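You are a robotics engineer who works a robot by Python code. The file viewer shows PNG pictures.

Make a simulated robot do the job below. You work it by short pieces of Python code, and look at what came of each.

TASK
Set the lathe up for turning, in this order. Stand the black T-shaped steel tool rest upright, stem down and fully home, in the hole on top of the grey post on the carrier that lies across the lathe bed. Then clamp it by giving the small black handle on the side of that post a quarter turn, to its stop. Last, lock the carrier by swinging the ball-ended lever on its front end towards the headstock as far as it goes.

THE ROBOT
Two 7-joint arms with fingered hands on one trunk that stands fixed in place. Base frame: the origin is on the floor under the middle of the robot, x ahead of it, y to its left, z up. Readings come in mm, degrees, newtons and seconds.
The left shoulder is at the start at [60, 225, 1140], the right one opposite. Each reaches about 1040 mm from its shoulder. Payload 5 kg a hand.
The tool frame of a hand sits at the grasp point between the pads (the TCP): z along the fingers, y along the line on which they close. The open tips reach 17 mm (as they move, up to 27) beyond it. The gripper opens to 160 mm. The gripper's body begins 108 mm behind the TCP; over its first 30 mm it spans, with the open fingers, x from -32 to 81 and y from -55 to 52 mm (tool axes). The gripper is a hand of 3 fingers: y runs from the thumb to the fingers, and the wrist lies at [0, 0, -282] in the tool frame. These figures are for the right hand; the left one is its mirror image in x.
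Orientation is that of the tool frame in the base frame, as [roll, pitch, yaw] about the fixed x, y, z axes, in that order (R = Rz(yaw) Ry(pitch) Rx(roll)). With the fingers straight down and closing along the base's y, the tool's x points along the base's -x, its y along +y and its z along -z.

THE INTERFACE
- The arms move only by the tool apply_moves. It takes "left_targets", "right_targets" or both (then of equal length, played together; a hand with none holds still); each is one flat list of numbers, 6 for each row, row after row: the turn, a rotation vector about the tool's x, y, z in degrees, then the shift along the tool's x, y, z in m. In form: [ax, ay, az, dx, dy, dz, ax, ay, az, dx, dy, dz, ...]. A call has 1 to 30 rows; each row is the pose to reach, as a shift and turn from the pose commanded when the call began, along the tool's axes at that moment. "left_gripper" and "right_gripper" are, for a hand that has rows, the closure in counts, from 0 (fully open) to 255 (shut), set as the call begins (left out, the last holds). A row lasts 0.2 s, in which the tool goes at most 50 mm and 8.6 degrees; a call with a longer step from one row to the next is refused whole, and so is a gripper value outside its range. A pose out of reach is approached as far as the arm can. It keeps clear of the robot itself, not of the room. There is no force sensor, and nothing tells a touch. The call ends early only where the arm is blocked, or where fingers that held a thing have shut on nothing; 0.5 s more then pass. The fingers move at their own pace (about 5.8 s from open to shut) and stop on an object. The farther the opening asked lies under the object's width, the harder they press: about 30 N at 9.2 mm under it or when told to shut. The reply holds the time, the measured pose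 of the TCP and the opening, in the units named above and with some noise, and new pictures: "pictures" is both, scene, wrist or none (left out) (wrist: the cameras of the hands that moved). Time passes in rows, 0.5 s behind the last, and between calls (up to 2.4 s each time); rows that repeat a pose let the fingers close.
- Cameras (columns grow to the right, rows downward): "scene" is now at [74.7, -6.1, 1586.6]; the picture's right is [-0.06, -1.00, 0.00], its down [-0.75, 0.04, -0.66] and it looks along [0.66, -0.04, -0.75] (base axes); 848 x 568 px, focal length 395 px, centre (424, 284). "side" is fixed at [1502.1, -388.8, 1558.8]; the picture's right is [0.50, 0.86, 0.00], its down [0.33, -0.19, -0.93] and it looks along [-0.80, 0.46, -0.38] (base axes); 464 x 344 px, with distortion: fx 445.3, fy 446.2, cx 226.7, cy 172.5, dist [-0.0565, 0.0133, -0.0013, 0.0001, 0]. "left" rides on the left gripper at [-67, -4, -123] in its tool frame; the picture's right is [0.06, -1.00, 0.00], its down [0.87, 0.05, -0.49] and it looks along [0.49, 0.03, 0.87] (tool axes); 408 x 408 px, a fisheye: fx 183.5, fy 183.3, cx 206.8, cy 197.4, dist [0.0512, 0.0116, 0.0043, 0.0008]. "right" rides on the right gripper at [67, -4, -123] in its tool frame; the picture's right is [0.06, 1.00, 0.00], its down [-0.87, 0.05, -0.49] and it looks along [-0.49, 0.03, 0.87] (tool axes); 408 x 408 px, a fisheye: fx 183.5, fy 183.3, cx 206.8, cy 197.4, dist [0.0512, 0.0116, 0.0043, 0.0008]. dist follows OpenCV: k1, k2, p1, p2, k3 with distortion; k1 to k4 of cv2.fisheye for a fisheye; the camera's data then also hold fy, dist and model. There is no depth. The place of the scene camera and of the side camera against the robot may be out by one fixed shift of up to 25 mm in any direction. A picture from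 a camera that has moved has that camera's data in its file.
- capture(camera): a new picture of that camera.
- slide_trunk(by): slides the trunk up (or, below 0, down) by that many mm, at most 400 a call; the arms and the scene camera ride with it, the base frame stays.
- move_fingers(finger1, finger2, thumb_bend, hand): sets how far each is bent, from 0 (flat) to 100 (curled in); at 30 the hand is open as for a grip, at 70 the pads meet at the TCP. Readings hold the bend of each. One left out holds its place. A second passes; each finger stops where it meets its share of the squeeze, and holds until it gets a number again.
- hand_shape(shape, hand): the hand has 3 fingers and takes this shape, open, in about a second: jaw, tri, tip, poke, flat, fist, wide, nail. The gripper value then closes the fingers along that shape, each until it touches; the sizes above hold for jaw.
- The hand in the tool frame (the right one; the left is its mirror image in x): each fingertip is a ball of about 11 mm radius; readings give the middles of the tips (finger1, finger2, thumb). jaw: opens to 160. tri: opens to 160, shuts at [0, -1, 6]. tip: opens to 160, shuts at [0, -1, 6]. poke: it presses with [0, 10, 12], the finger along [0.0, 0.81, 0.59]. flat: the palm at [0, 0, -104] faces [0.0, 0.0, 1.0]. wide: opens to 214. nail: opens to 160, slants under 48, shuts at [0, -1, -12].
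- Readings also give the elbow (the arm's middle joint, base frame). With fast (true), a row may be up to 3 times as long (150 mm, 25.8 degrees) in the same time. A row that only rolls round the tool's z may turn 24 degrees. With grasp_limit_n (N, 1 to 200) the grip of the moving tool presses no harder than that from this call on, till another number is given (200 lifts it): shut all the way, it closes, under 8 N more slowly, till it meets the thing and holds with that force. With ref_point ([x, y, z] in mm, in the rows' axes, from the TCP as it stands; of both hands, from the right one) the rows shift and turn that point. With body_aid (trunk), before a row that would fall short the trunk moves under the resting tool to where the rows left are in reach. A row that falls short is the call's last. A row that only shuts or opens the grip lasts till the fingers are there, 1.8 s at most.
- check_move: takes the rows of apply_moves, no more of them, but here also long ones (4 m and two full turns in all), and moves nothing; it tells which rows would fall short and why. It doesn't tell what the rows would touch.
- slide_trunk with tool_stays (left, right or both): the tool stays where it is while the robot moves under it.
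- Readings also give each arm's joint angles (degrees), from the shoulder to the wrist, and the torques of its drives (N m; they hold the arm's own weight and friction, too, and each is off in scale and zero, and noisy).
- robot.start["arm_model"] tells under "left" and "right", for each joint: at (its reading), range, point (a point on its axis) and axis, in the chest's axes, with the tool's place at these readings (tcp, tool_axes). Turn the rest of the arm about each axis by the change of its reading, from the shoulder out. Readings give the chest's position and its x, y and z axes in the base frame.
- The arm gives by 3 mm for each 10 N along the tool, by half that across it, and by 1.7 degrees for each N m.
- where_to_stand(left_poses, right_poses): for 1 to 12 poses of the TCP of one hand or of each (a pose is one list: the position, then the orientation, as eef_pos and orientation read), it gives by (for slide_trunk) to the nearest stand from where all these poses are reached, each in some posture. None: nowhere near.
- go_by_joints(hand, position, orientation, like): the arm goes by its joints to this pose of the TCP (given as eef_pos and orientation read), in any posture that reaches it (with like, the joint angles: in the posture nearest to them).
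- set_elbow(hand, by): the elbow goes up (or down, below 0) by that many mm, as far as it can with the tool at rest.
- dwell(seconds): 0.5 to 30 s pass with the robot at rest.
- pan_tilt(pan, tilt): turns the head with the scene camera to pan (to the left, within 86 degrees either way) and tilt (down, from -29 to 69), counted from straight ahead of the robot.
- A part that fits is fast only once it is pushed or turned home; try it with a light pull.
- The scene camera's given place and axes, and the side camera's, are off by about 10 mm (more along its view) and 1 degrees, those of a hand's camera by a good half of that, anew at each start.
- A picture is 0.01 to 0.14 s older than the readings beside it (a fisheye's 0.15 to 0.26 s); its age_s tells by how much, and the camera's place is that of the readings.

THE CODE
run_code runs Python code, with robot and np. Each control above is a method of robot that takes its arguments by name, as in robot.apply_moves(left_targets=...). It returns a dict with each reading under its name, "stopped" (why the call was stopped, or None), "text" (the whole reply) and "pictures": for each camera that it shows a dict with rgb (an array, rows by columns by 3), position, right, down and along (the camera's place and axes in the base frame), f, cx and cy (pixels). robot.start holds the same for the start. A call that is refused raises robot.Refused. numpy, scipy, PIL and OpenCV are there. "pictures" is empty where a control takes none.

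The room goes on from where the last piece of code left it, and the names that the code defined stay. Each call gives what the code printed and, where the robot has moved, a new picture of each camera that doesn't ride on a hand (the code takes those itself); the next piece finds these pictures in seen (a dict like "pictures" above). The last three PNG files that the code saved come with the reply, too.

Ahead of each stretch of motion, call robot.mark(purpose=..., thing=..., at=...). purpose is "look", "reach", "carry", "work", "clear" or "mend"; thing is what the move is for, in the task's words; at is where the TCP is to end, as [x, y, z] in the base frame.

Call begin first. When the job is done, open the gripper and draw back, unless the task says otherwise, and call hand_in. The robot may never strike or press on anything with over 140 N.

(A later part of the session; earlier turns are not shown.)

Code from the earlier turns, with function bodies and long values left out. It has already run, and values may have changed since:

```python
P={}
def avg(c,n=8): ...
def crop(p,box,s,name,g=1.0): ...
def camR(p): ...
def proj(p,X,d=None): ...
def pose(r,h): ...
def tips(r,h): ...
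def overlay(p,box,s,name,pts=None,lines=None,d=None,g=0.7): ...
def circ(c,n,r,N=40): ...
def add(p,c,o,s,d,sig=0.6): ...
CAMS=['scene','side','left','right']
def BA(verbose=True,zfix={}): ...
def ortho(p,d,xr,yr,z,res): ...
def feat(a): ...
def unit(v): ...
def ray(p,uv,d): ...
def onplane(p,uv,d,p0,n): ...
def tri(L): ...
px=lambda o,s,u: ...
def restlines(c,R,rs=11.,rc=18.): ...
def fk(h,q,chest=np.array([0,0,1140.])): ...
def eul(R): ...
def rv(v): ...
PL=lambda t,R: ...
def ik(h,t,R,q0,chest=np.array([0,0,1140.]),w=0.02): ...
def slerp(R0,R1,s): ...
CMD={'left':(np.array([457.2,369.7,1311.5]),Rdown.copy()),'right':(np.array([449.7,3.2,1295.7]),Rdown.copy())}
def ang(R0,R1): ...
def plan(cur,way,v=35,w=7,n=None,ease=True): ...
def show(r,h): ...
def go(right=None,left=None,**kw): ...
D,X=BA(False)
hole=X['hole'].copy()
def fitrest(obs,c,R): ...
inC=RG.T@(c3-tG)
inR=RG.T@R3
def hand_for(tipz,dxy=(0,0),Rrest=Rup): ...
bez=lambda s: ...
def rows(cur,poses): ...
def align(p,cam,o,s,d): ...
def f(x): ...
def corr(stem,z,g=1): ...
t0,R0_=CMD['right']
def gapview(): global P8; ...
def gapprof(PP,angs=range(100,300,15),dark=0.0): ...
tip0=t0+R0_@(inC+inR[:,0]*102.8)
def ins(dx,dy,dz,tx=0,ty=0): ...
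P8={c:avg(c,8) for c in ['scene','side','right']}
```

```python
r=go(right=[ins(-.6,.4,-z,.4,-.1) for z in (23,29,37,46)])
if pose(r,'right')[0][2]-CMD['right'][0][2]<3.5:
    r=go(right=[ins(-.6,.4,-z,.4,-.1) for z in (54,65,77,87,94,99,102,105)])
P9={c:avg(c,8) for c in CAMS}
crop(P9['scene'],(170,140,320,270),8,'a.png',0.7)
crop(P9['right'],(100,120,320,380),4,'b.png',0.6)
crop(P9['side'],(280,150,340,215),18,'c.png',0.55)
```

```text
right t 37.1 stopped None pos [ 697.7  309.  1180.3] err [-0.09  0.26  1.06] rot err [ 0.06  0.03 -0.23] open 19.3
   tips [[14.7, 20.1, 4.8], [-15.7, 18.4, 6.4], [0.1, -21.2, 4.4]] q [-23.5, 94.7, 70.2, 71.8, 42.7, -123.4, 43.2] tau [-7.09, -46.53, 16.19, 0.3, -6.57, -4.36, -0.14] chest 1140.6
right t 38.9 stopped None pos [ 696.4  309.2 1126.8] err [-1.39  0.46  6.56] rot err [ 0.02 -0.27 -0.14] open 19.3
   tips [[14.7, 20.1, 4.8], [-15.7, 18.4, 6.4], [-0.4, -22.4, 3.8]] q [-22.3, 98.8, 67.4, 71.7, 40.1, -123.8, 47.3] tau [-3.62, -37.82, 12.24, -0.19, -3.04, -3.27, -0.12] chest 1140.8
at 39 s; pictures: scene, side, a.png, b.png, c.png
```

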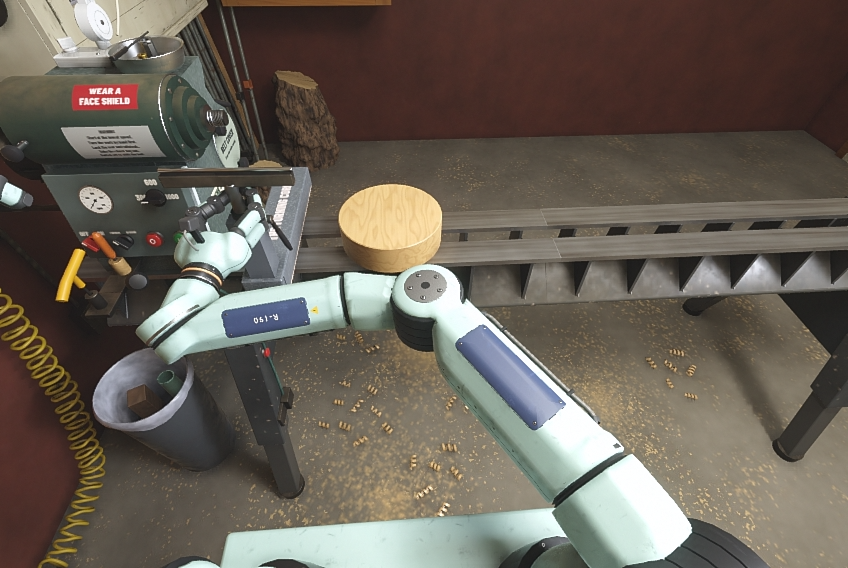

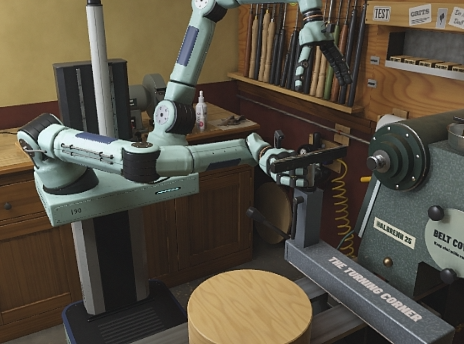

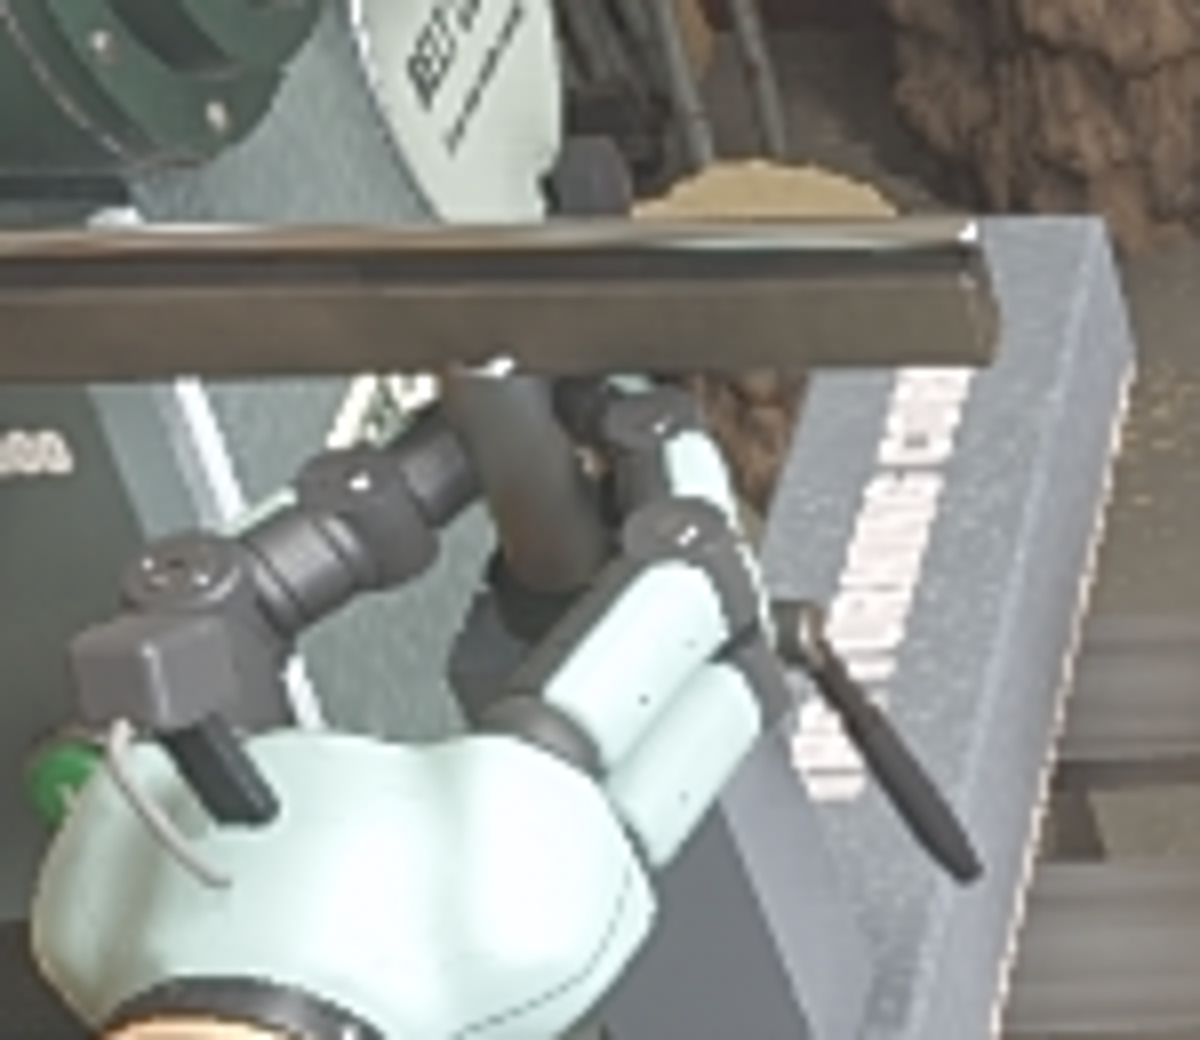

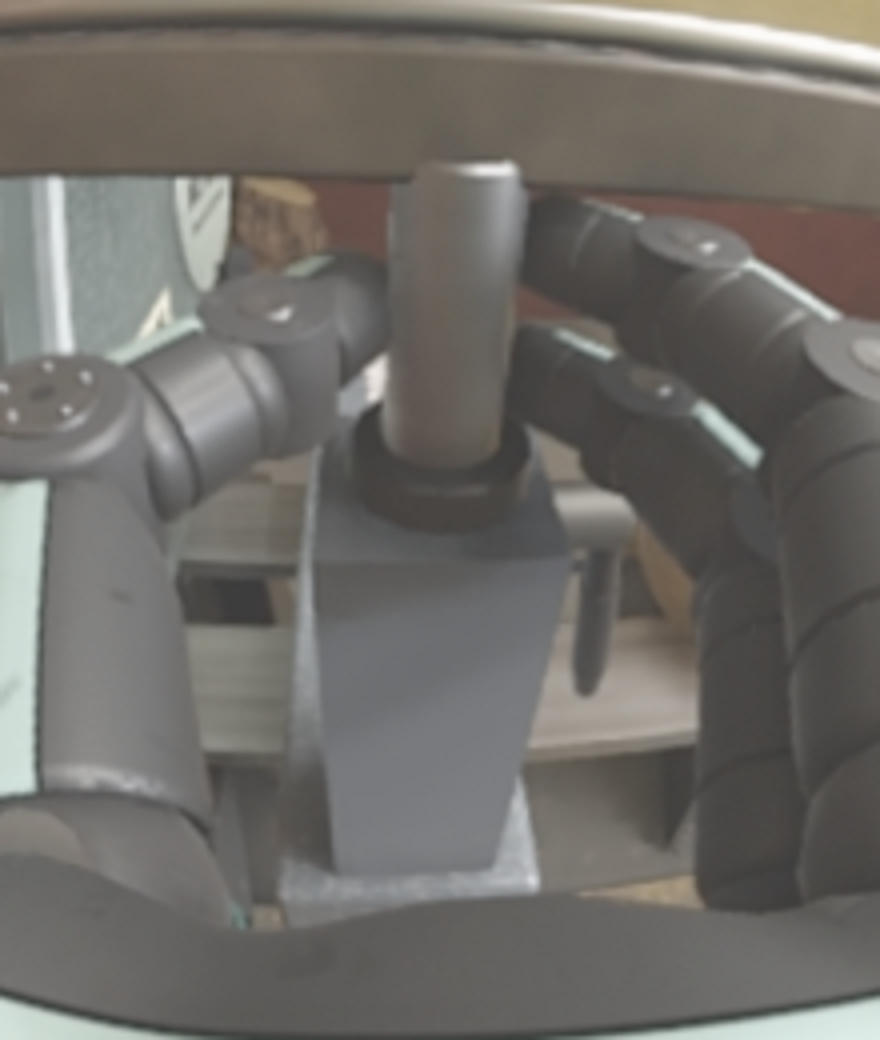

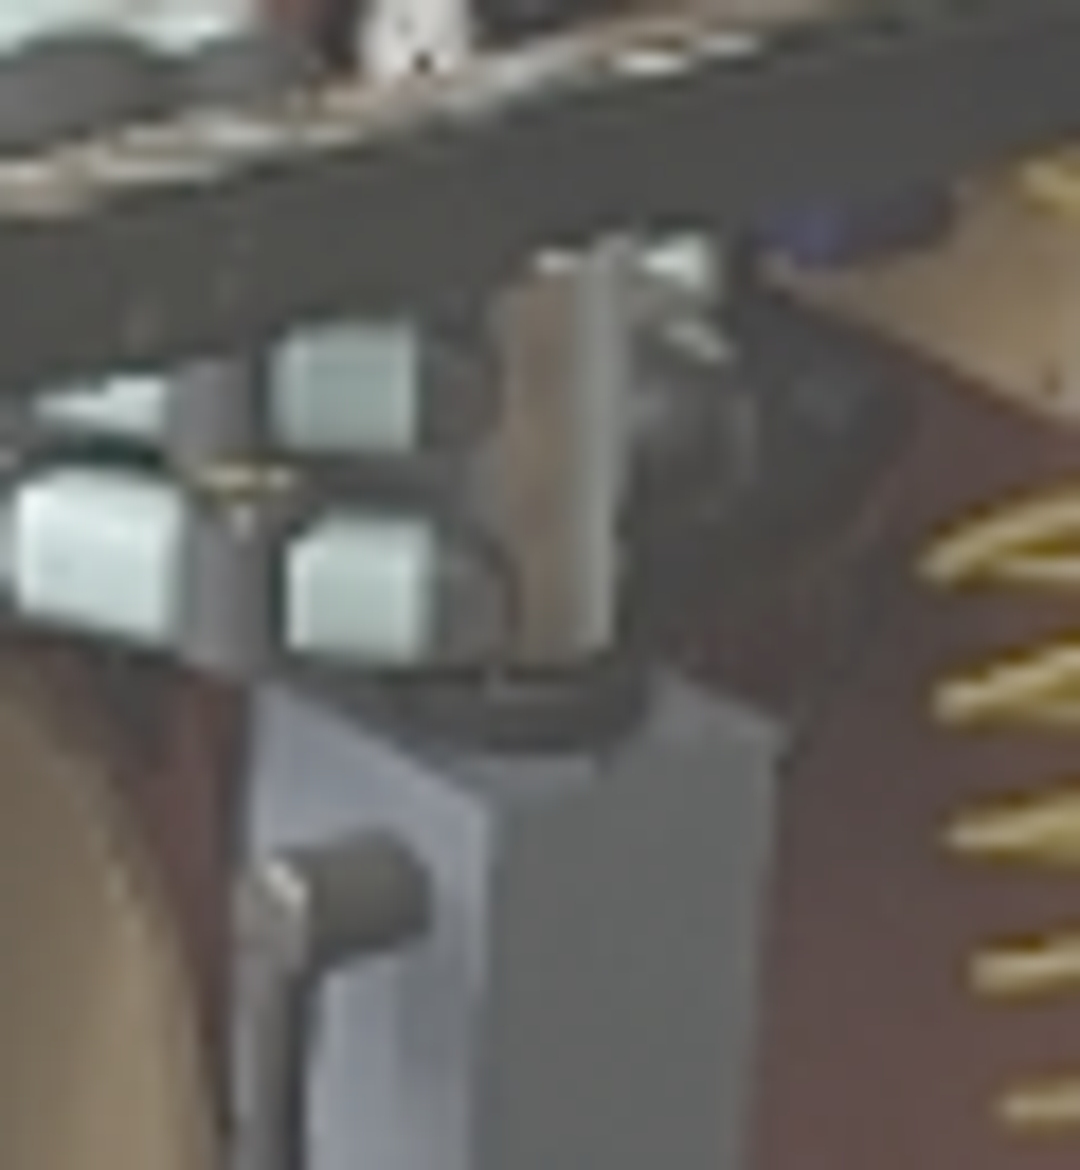

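```python
d9=align(P9['right'],'right',(100,120),4,dict(Tmp=(312,562),Tmm=(569,560),Bmp=(335,873),Bmm=(494,868)))
L=[circ(hole,[0,0,1],19.5),circ(hole+[0,0,10],[0,0,1],19.5),np.array([X[k] for k in ['Tmm','Tmp','Tpp','Tpm','Tmm']])]
overlay(P9['side'],(290,175,330,205),24,'a.png',None,L,D['side'],g=.5)
overlay(P9['right'],(165,205,275,305),11,'b.png',None,L,d9,g=.5)
crop(P['side'],(282,190,312,245),24,'c.png',0.5)
```

```text
right [ 0.12 -0.03 -0.03 -1.44 -3.54  1.68] [-0.42  0.59  0.47 -0.42  0.43 -0.22 -0.56 -0.24]
at 39 s; pictures: a.png, b.png, c.png
```

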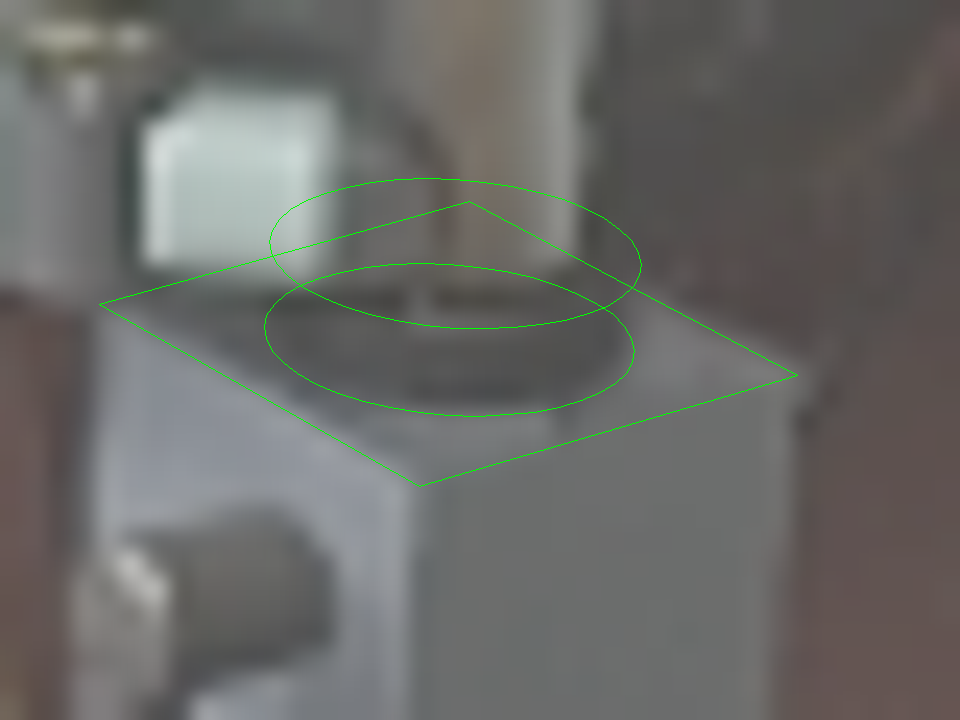

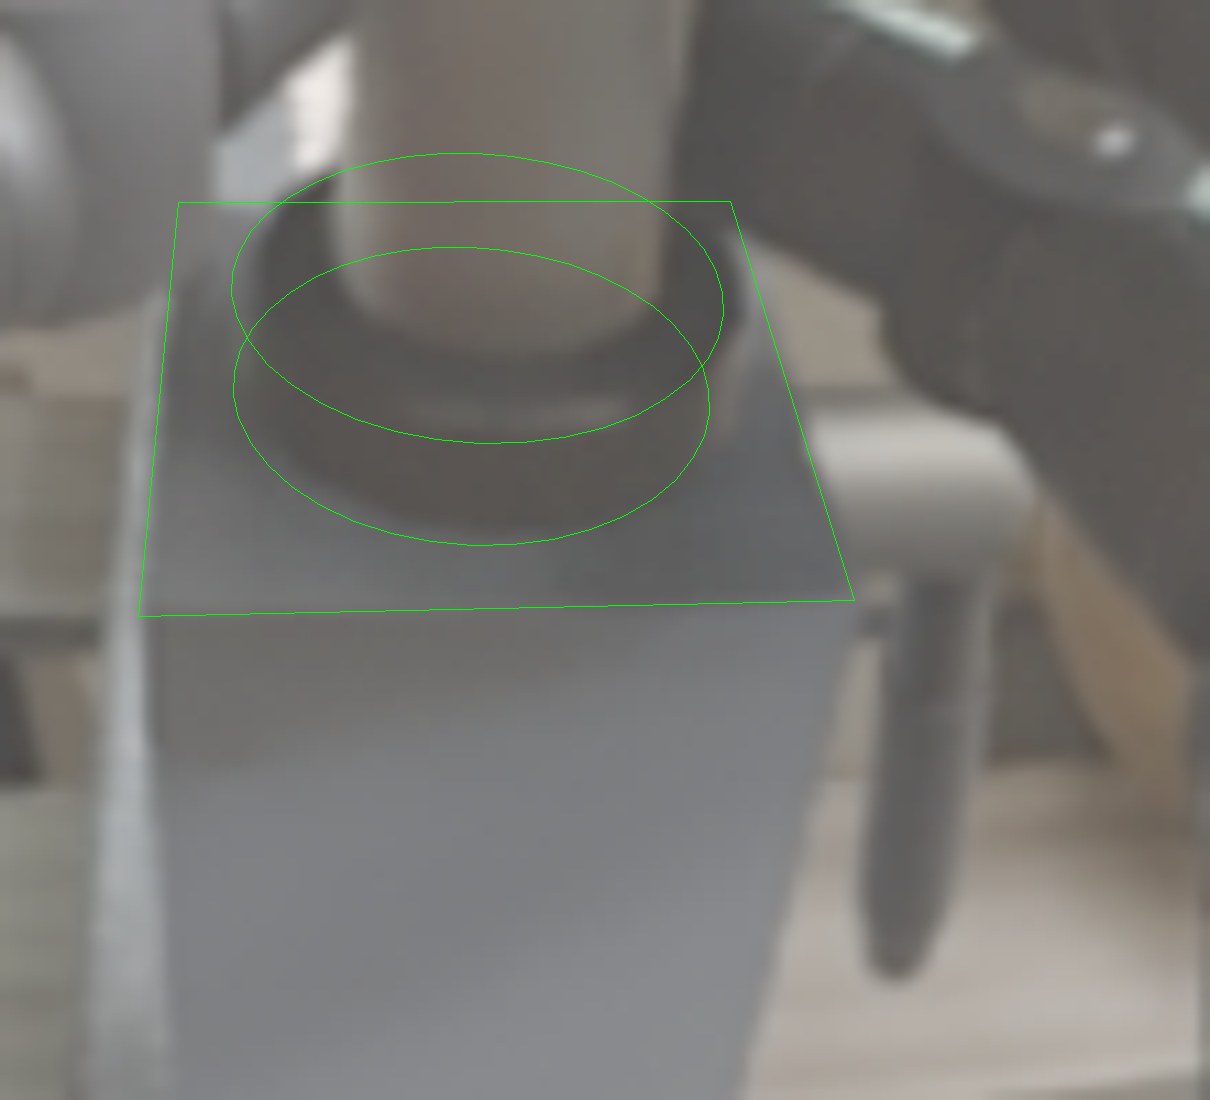

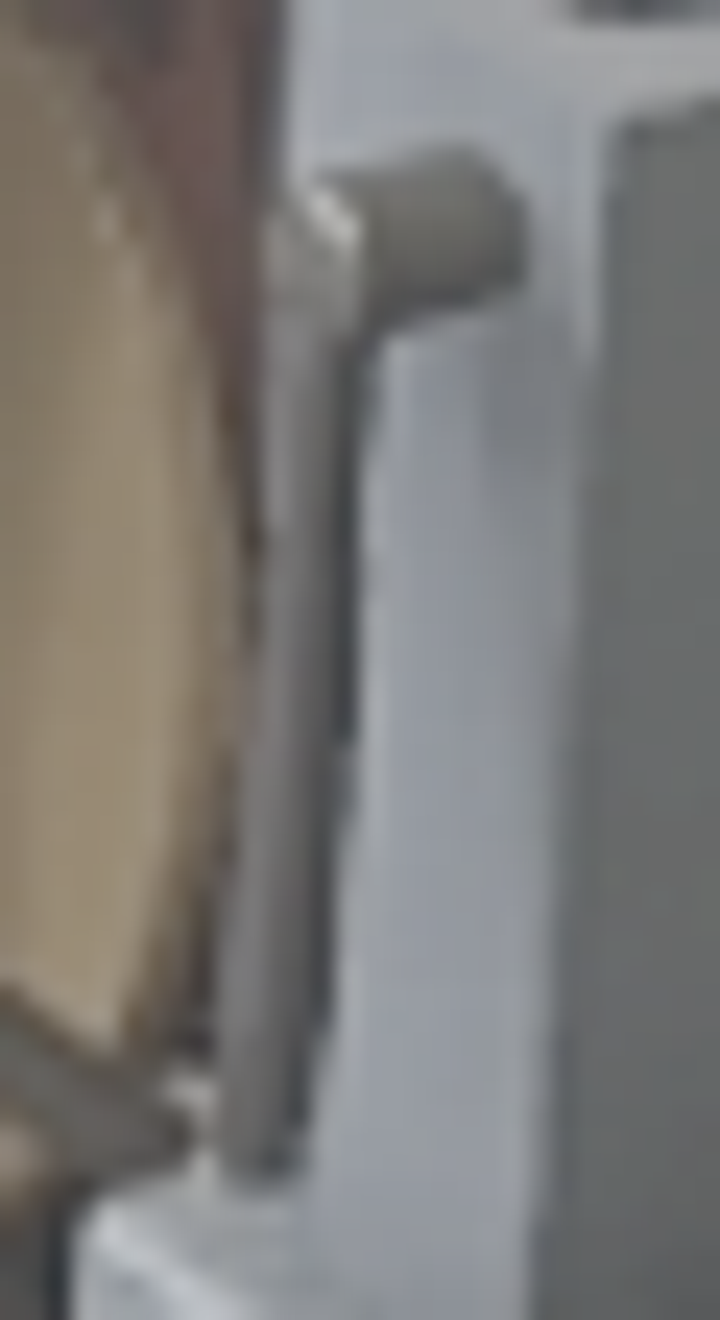

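```python
robot.mark(purpose='work',thing='black T-shaped steel tool rest',at=[float(x) for x in ins(-.6,.4,-101)[0]])
r=go(right=[ins(-.9,.4,-z,.4,ty) for z,ty in ((108,0),(111,.15),(113,.3))])
P10={c:avg(c,8) for c in CAMS}
overlay(P10['side'],(290,175,330,205),24,'a.png',None,L,D['side'],g=.5)
pp=dict(P9['right']); pp['rgb']=P10['right']['rgb']
overlay(pp,(165,205,275,305),11,'b.png',None,L,d9,g=.5)
```

```text
right t 39.7 stopped None pos [ 696.3  310.2 1125.8] err [-2.13  1.46 13.57] rot err [-0.02 -1.08 -0.24] open 19.1
   tips [[14.7, 20.1, 4.8], [-15.7, 18.4, 6.4], [-0.4, -22.4, 3.8]] q [-22.4, 99.0, 67.2, 71.3, 39.6, -123.7, 47.4] tau [-2.51, -25.61, 9.68, -0.07, 1.5, -0.31, -0.12] chest 1138.8
at 40 s; pictures: scene, side, a.png, b.png
```

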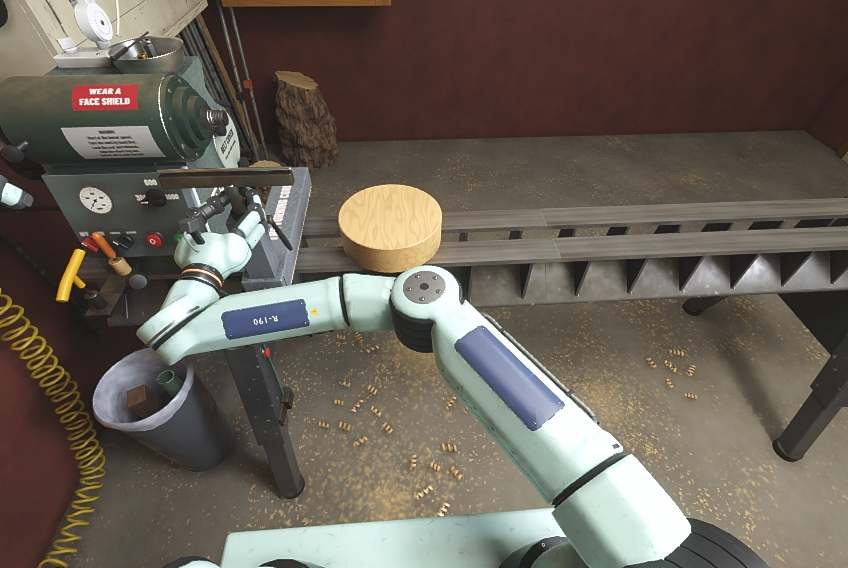

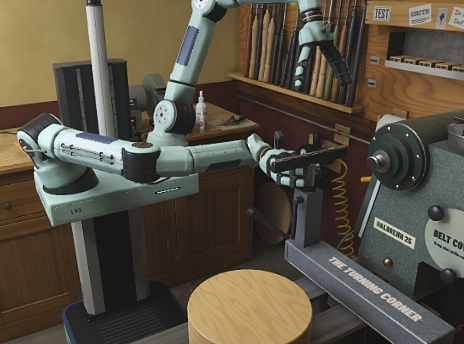

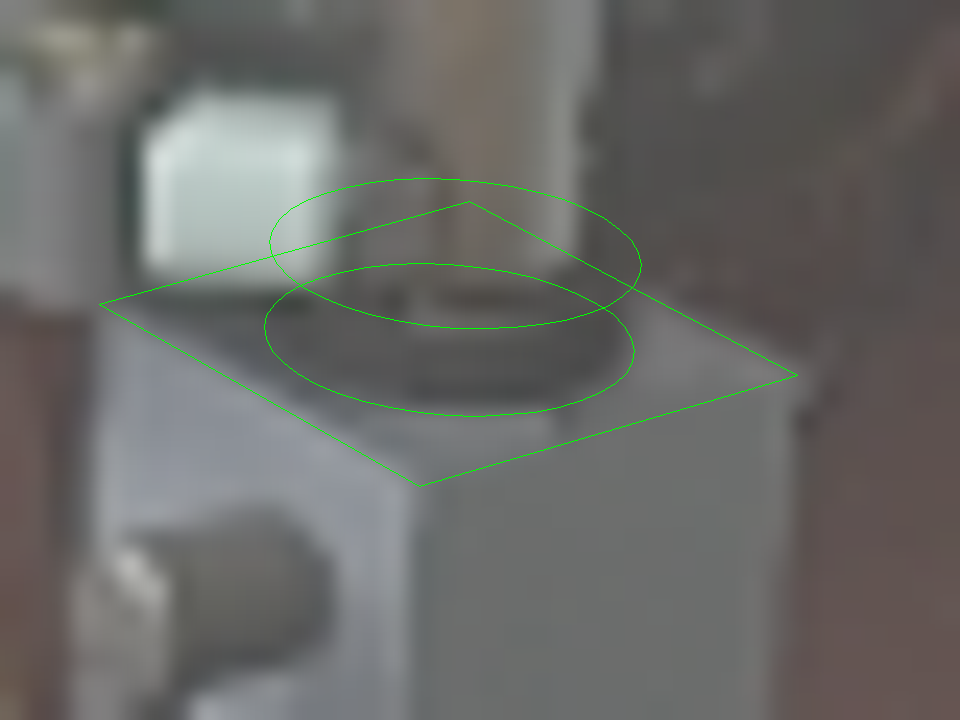

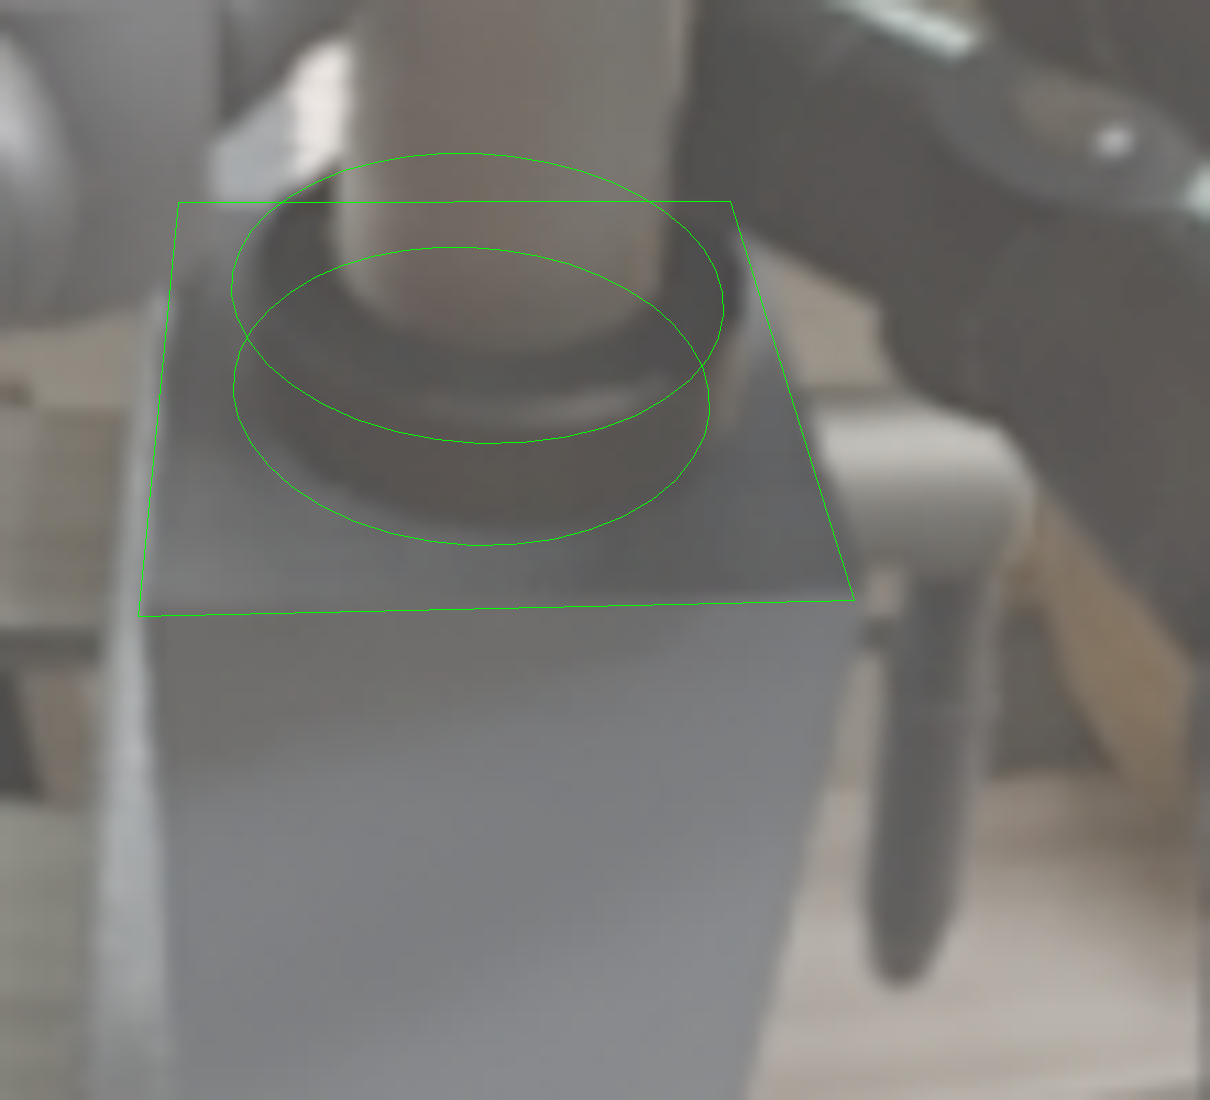

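```python
sd=lambda u:(P['side'],px((282,190),24,u),D['side']); sc=lambda u:(P['scene'],px((215,190),10,u),D['scene']); rt=lambda u:(P9['right'],px((165,205),11,u),d9)
print({k:X[k] for k in ['Tmm','Tpm','Tmp','hole','ball','shaft','htip']})
print('base',tri([sd((452,228)),sc((462,294))]), onplane(*sd((452,228)),X['Tmm'],[0,1,0]))
print('end',tri([sd((322,262)),sc((556,292)),rt((1015,490))]))
print('tip',tri([sd((258,1170)),sc((755,595)),rt((897,958))]))
for u in [(320,400),(308,600),(290,850),(270,1050)]:
    print(u,onplane(*sd(u),[709,268,1068],np.cross(unit(np.array([709,268,1068])-P['scene']['position']),unit(X['htip']-[709,268,1068]))))
H0=np.array([707.,269,1067]); Ht=X['htip']
LL=[circ([707,286,1067],[0,1,0],8.5),circ([707,263,1067],[0,1,0],8.5),np.linspace(H0,Ht,5)]+[circ(H0+(Ht-H0)*s,Ht-H0,6) for s in (.3,.5,.7,.9)]
overlay(P['side'],(282,190,312,245),20,'a.png',None,LL,D['side'],g=.5)
overlay(P['scene'],(250,205,300,255),20,'b.png',None,LL,D['scene'],g=.6)
overlay(P9['right'],(215,225,275,305),13,'c.png',None,LL,d9,g=.5)
```

```text
{'Tmm': array([ 674.81,  286.11, 1086.48]), 'Tpm': array([ 728.2 ,  285.83, 1086.52]), 'Tmp': array([ 674.33,  337.78, 1086.49]), 'hole': array([ 701.27,  312.28, 1086.51]), 'ball': array([561.14, 231.35, 977.8 ]), 'shaft': array([629.25, 315.03, 904.95]), 'htip': array([723.19, 251.75, 970.15])}
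base (array([ 708.7 ,  282.5 , 1068.14]), array([ 0.17, -0.16,  0.14,  0.11])) [ 703.86  286.11 1064.78]
end (array([ 705.8 ,  261.83, 1069.25]), array([-1.58, -0.54,  0.84,  0.42, -0.96, -0.41]))
tip (array([723.2 , 250.3 , 970.93]), array([-0.26, -0.04,  0.08,  0.04, -0.18, -0.09]))
(320, 400) [ 709.8   264.54 1052.67]
(308, 600) [ 713.49  261.44 1031.58]
(290, 850) [ 717.88  257.36 1004.93]
(270, 1050) [720.94 253.71 983.3 ]
at 40 s; pictures: a.png, b.png, c.png
```

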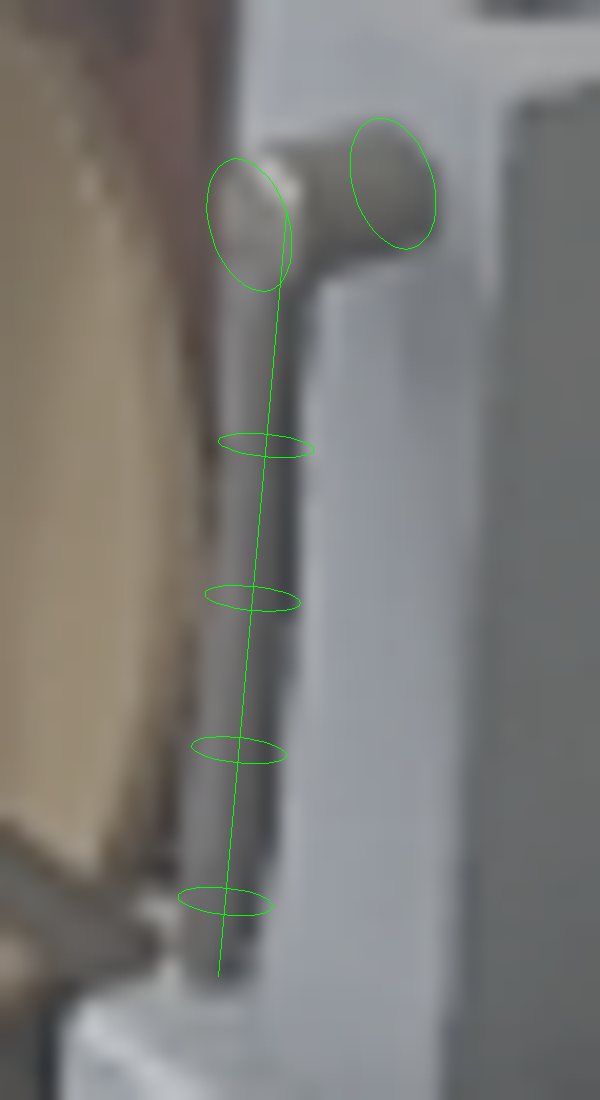

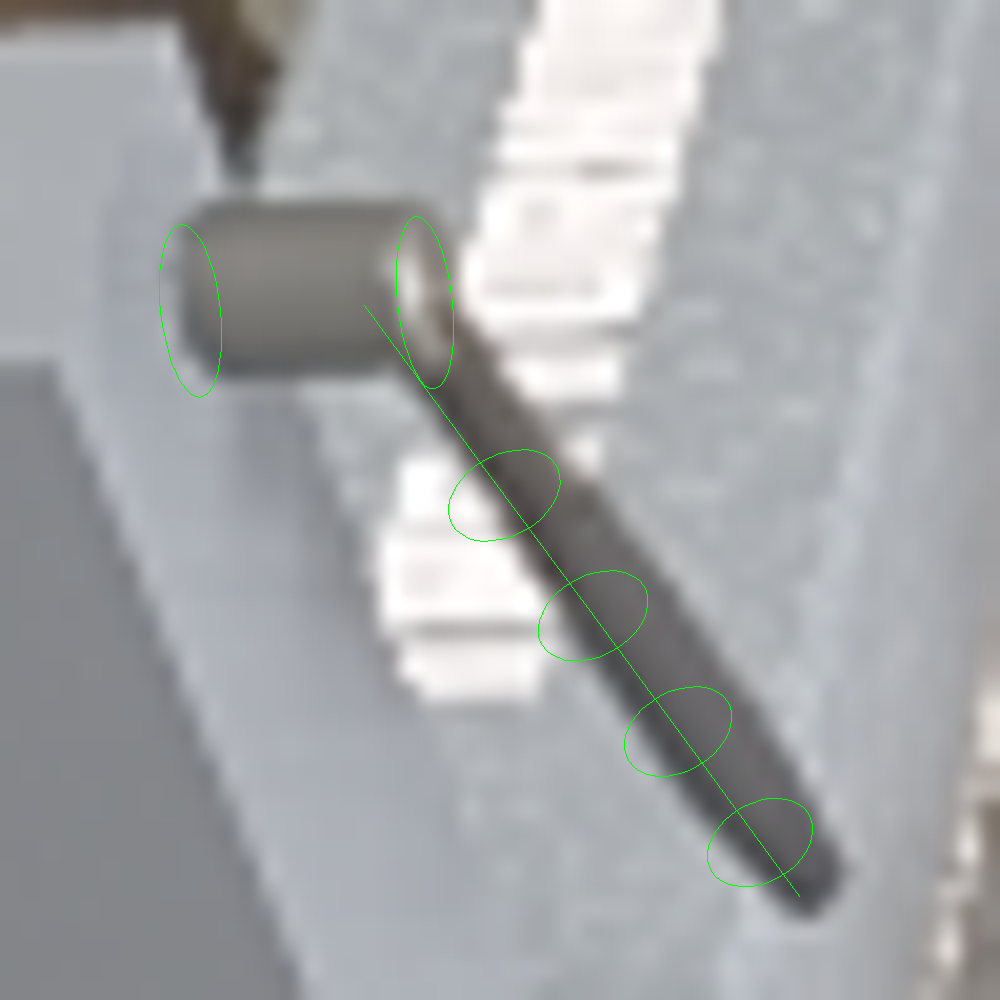

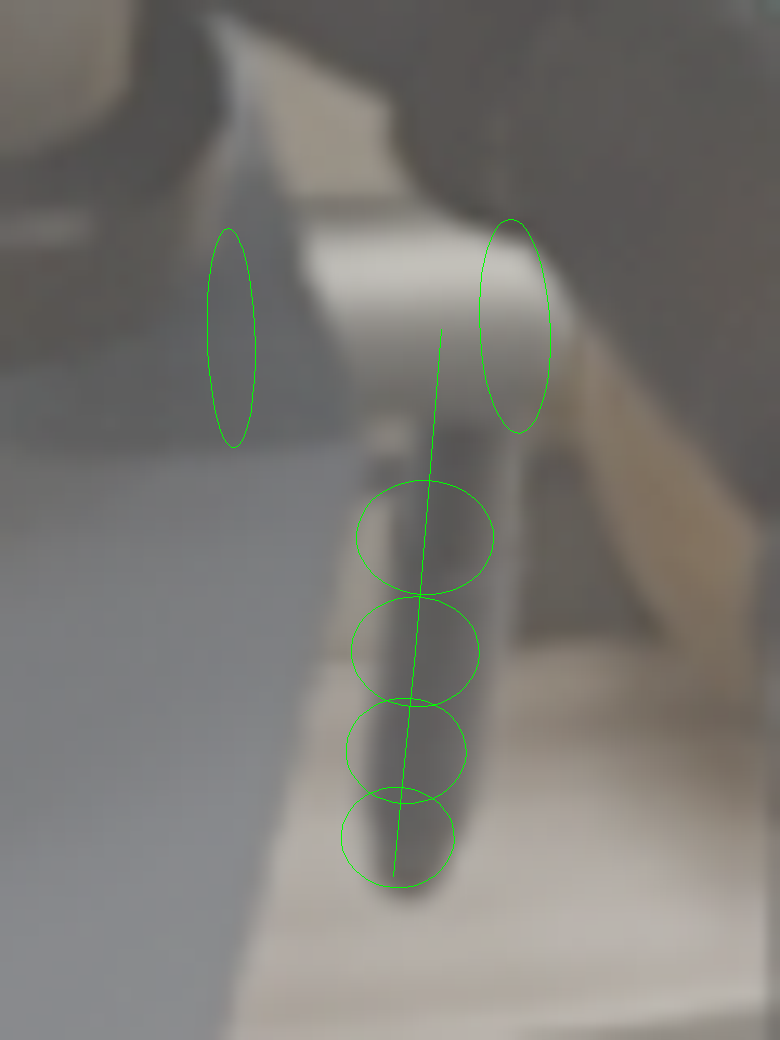

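```python
HA=np.array([707.5,266.5,1067.5]); HT=np.array([723.2,250.3,971.]); hd=unit(HT-HA)
def handspheres(op,h='right'):
    o=op/2; S=[]
    f=np.array([(o+10,6,11),(o*.85+28,-16,13),(o*.55+47,-45,15),(40,-104,16)]); th=np.array([(-o-12,5,12.5),(-o*.85-29,-14,15),(-o*.55-54,-40,18),(-40,-104,17)])
    for ch,xs in ((f,(15,-15)),(th,(0,))):
        for x in xs:
            for i in range(3):
                for s in (0,.33,.66): p=ch[i]*(1-s)+ch[i+1]*s; S.append((x,p[0],p[1],p[2]))
    for y in (-25,0,25):
        for z in (-130,-150): S.append((0,y,z,38))
    for z in (-180,-210,-240): S.append((0,0,z,42))
    S+=[(0,0,-282,65),(67,-4,-128,20),(-40,0,-125,15)]
    S=np.array(S,float)
    if h=='left': S[:,0]*=-1
    return S
def dseg(Pn,a,b): 
    a=np.array(a,float); b=np.array(b,float); s=np.clip((Pn-a)@(b-a)/((b-a)@(b-a)),0,1); return np.linalg.norm(Pn-a-np.outer(s,b-a),axis=1)
def dbox(Pn,lo,hi): return np.linalg.norm(np.maximum(0,np.maximum(np.array(lo)-Pn,Pn-np.array(hi))),axis=1)
LA=np.array([640,313.,906]); ball0=X['ball'].copy()
def clear(t,R,op,h='right',hang=0,lang=0):
    S=handspheres(op,h); W=t+S[:,:3]@R.T; rr=S[:,3]
    ht=HA+rv([0,hang,0])@(HT-HA); bl=LA+rv([-lang,0,0])@(ball0-LA)
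    d=dict(post=dbox(W,[674,286,930],[728,338,1086.5]),carrier=dbox(W,[660,272,870],[1100,354,934]),bar=dbox(W,[690,197,1156],[713,428,1188]),stem=dseg(W,hole,hole+[0,0,80])-12.5,
      handle=dseg(W,HA,ht)-6,hub=dseg(W,HA,HA+[0,20,0])-9,lever=np.minimum(dseg(W,LA,bl)-6,dseg(W,bl,bl*.85+LA*.15)-16),
      blank=np.hypot(np.maximum(0,np.linalg.norm(W[:,:2]-[864,30],axis=1)-131),np.maximum(0,W[:,2]-954)),head=dbox(W,[730,425,870],[1000,900,1330]))
    return {k:round(float((v-rr).min())) for k,v in d.items()}
xh=-hd; zh=unit(np.array([np.sin(np.radians(12)),np.cos(np.radians(12)),0])); zh=unit(zh-xh*(xh@zh)); RH=np.c_[xh,np.cross(zh,xh),zh]
gH=HA+hd*70; tH=gH-zh*0.0; print(tH,RH)
tA,RA=ins(-.9,.4,-99,.4,-.1)
way=[(tA+[-45,0,2],RA),(np.array([632,240,1095.]),slerp(RA,RH,.42)),(np.array([685,200,1025.]),slerp(RA,RH,.88)),(tH-zh*38,RH)]
pth=[ins(-.9,.4,-104,.4,0)]+[(tA,RA)]*3+plan((tA,RA),way,v=22,w=7)
turn=lambda a_,t=tH,R=RH:(HA+rv([0,a_,0])@(t-HA),rv([0,a_,0])@R)
q=np.array(r['right_joint angles'])
for i,(t,R) in enumerate(pth):
    q,e=ik('right',t,R,q); print(i,t.round(0),q.round(0),round(e,1),clear(t,R,45))
for a_ in range(0,101,20):
    t,R=turn(a_); q,e=ik('right',t,R,q); print(a_,t.round(0),q.round(0),round(e,1),fk('right',q)[2][[3,5]].round(0).tolist(),clear(t,R,45,hang=a_))
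print(robot.check_move(right_targets=rows(CMD['right'],pth[3:]+[turn(a_) for a_ in range(0,101,20)]))['text'])
```

```text
[718.59 255.06 999.34] [[-0.16  0.96  0.23]
 [ 0.16 -0.2   0.97]
 [ 0.97  0.19 -0.12]]
0 [ 698.  309. 1121.] [ -22.   99.   67.   72.   40. -123.   47.] 0.0 {'post': 11, 'carrier': 148, 'bar': 9, 'stem': 6, 'handle': 23, 'hub': 19, 'lever': 94, 'blank': 211, 'head': 63}
1 [ 697.  309. 1126.] [ -22.   99.   68.   72.   40. -123.   47.] 0.0 {'post': 16, 'carrier': 152, 'bar': 4, 'stem': 6, 'handle': 28, 'hub': 24, 'lever': 98, 'blank': 215, 'head': 64}
2 [ 697.  309. 1126.] [ -22.   99.   68.   72.   40. -123.   47.] 0.0 {'post': 16, 'carrier': 152, 'bar': 4, 'stem': 6, 'handle': 28, 'hub': 24, 'lever': 98, 'blank': 215, 'head': 64}
3 [ 697.  309. 1126.] [ -22.   99.   68.   72.   40. -123.   47.] 0.0 {'post': 16, 'carrier': 152, 'bar': 4, 'stem': 6, 'handle': 28, 'hub': 24, 'lever': 98, 'blank': 215, 'head': 64}
4 [ 689.  309. 1127.] [ -22.   99.   68.   73.   41. -126.   47.] 0.0 {'post': 17, 'carrier': 157, 'bar': 3, 'stem': 6, 'handle': 31, 'hub': 27, 'lever': 99, 'blank': 219, 'head': 70}
5 [ 673.  309. 1128.] [ -22.  100.   70.   76.   41. -130.   48.] 0.0 {'post': 17, 'carrier': 164, 'bar': 8, 'stem': 12, 'handle': 38, 'hub': 34, 'lever': 101, 'blank': 227, 'head': 81}
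6 [ 652.  309. 1128.] [ -21.  102.   72.   79.   42. -134.   49.] 0.0 {'post': 22, 'carrier': 167, 'bar': 26, 'stem': 27, 'handle': 52, 'hub': 48, 'lever': 103, 'blank': 237, 'head': 96}
7 [ 645.  302. 1126.] [ -16.   98.   69.   89.   41. -130.   47.] 0.0 {'post': 25, 'carrier': 166, 'bar': 30, 'stem': 34, 'handle': 53, 'hub': 49, 'lever': 93, 'blank': 234, 'head': 108}
8 [ 639.  288. 1120.] [ -11.   94.   65.   98.   40. -124.   45.] 0.0 {'post': 31, 'carrier': 163, 'bar': 33, 'stem': 39, 'handle': 52, 'hub': 49, 'lever': 78, 'blank': 223, 'head': 125}
9 [ 635.  270. 1112.] [  -5.   89.   61.  107.   36. -116.   43.] 0.0 {'post': 38, 'carrier': 158, 'bar': 37, 'stem': 47, 'handle': 53, 'hub': 50, 'lever': 67, 'blank': 208, 'head': 145}
10 [ 633.  252. 1103.] [  -1.   84.   58.  113.   31. -106.   42.] 0.0 {'post': 40, 'carrier': 154, 'bar': 42, 'stem': 57, 'handle': 57, 'hub': 54, 'lever': 65, 'blank': 193, 'head': 163}
11 [ 632.  239. 1094.] [  3.  79.  54. 117.  25. -94.  41.] 0.0 {'post': 45, 'carrier': 149, 'bar': 46, 'stem': 67, 'handle': 59, 'hub': 56, 'lever': 70, 'blank': 179, 'head': 177}
12 [ 635.  229. 1084.] [  7.  74.  51. 118.  16. -81.  40.] 0.0 {'post': 49, 'carrier': 139, 'bar': 51, 'stem': 73, 'handle': 60, 'hub': 57, 'lever': 65, 'blank': 162, 'head': 187}
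13 [ 643.  219. 1071.] [ 10.  71.  48. 118.   5. -67.  41.] 0.0 {'post': 52, 'carrier': 127, 'bar': 57, 'stem': 79, 'handle': 59, 'hub': 57, 'lever': 51, 'blank': 141, 'head': 195}
14 [ 654.  211. 1058.] [ 13.  69.  46. 114.  -9. -53.  43.] 0.0 {'post': 54, 'carrier': 114, 'bar': 67, 'stem': 85, 'handle': 57, 'hub': 55, 'lever': 39, 'blank': 118, 'head': 201}
15 [ 667.  204. 1044.] [ 17.  70.  47. 109. -25. -39.  46.] 0.0 {'post': 56, 'carrier': 102, 'bar': 80, 'stem': 91, 'handle': 54, 'hub': 53, 'lever': 35, 'blank': 95, 'head': 206}
16 [ 680.  200. 1030.] [ 22.  76.  53. 102. -46. -21.  50.] 0.0 {'post': 58, 'carrier': 92, 'bar': 92, 'stem': 98, 'handle': 51, 'hub': 54, 'lever': 39, 'blank': 75, 'head': 208}
17 [ 694.  204. 1017.] [ 16.  72.  42.  94. -82. -26.  95.] 0.0 {'post': 55, 'carrier': 80, 'bar': 104, 'stem': 100, 'handle': 42, 'hub': 53, 'lever': 45, 'blank': 59, 'head': 204}
18 [ 704.  213. 1008.] [ 11.  71.  36.  87. -94. -33. 113.] 0.0 {'post': 47, 'carrier': 69, 'bar': 101, 'stem': 96, 'handle': 33, 'hub': 51, 'lever': 50, 'blank': 50, 'head': 194}
19 [ 710.  218. 1004.] [  8.  72.  33.  83. -98. -36. 121.] 0.0 {'post': 43, 'carrier': 63, 'bar': 98, 'stem': 94, 'handle': 29, 'hub': 51, 'lever': 52, 'blank': 43, 'head': 189}
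0 [719. 255. 999.] [  4.  75.  33.  78. -98. -35. 122.] 0.0 [[457.0, -258.0, 1206.0], [654.0, -17.0, 1034.0]] {'post': 7, 'carrier': 46, 'bar': 75, 'stem': 76, 'handle': 16, 'hub': 44, 'lever': 44, 'blank': 43, 'head': 151}
20 [ 695.  255. 1000.] [   1.   71.   28.   80. -100.  -36.  147.] 0.0 [[451.0, -251.0, 1238.0], [646.0, -17.0, 1055.0]] {'post': 10, 'carrier': 38, 'bar': 65, 'stem': 77, 'handle': 16, 'hub': 44, 'lever': 38, 'blank': 53, 'head': 157}
40 [ 672.  255. 1008.] [ -8.  65.  14.  82. -90. -47. 172.] 3.2 [[435.0, -213.0, 1288.0], [641.0, -17.0, 1075.0]] {'post': 18, 'carrier': 38, 'bar': 59, 'stem': 72, 'handle': 16, 'hub': 44, 'lever': 53, 'blank': 66, 'head': 159}
60 [ 654.  255. 1024.] [  2.  65.  29.  93. -90. -33. 172.] 48.5 [[438.0, -266.0, 1276.0], [593.0, -15.0, 1079.0]] {'post': 18, 'carrier': 48, 'bar': 56, 'stem': 67, 'handle': 16, 'hub': 44, 'lever': 64, 'blank': 82, 'head': 163}
80 [ 642.  255. 1045.] [ 13.  70.  49. 100. -90. -13. 172.] 85.2 [[443.0, -318.0, 1226.0], [557.0, -7.0, 1096.0]] {'post': 19, 'carrier': 68, 'bar': 56, 'stem': 61, 'handle': 16, 'hub': 44, 'lever': 51, 'blank': 96, 'head': 169}
100 [ 638.  255. 1068.] [ 17.  96.  85.  72. -56.  58. 100.] 0.0 [[454.0, -282.0, 1073.0], [684.0, -17.0, 1126.0]] {'post': 25, 'carrier': 87, 'bar': 29, 'stem': 54, 'handle': 16, 'hub': 44, 'lever': 52, 'blank': 109, 'head': 171}
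every row is in reach
right fingertips at the last pose, as now bent (base frame): [[652.0, 259.0, 1049.0], [623.0, 255.0, 1050.0], [637.0, 264.0, 1090.0]]
at 40 s; pictures: scene, side
```

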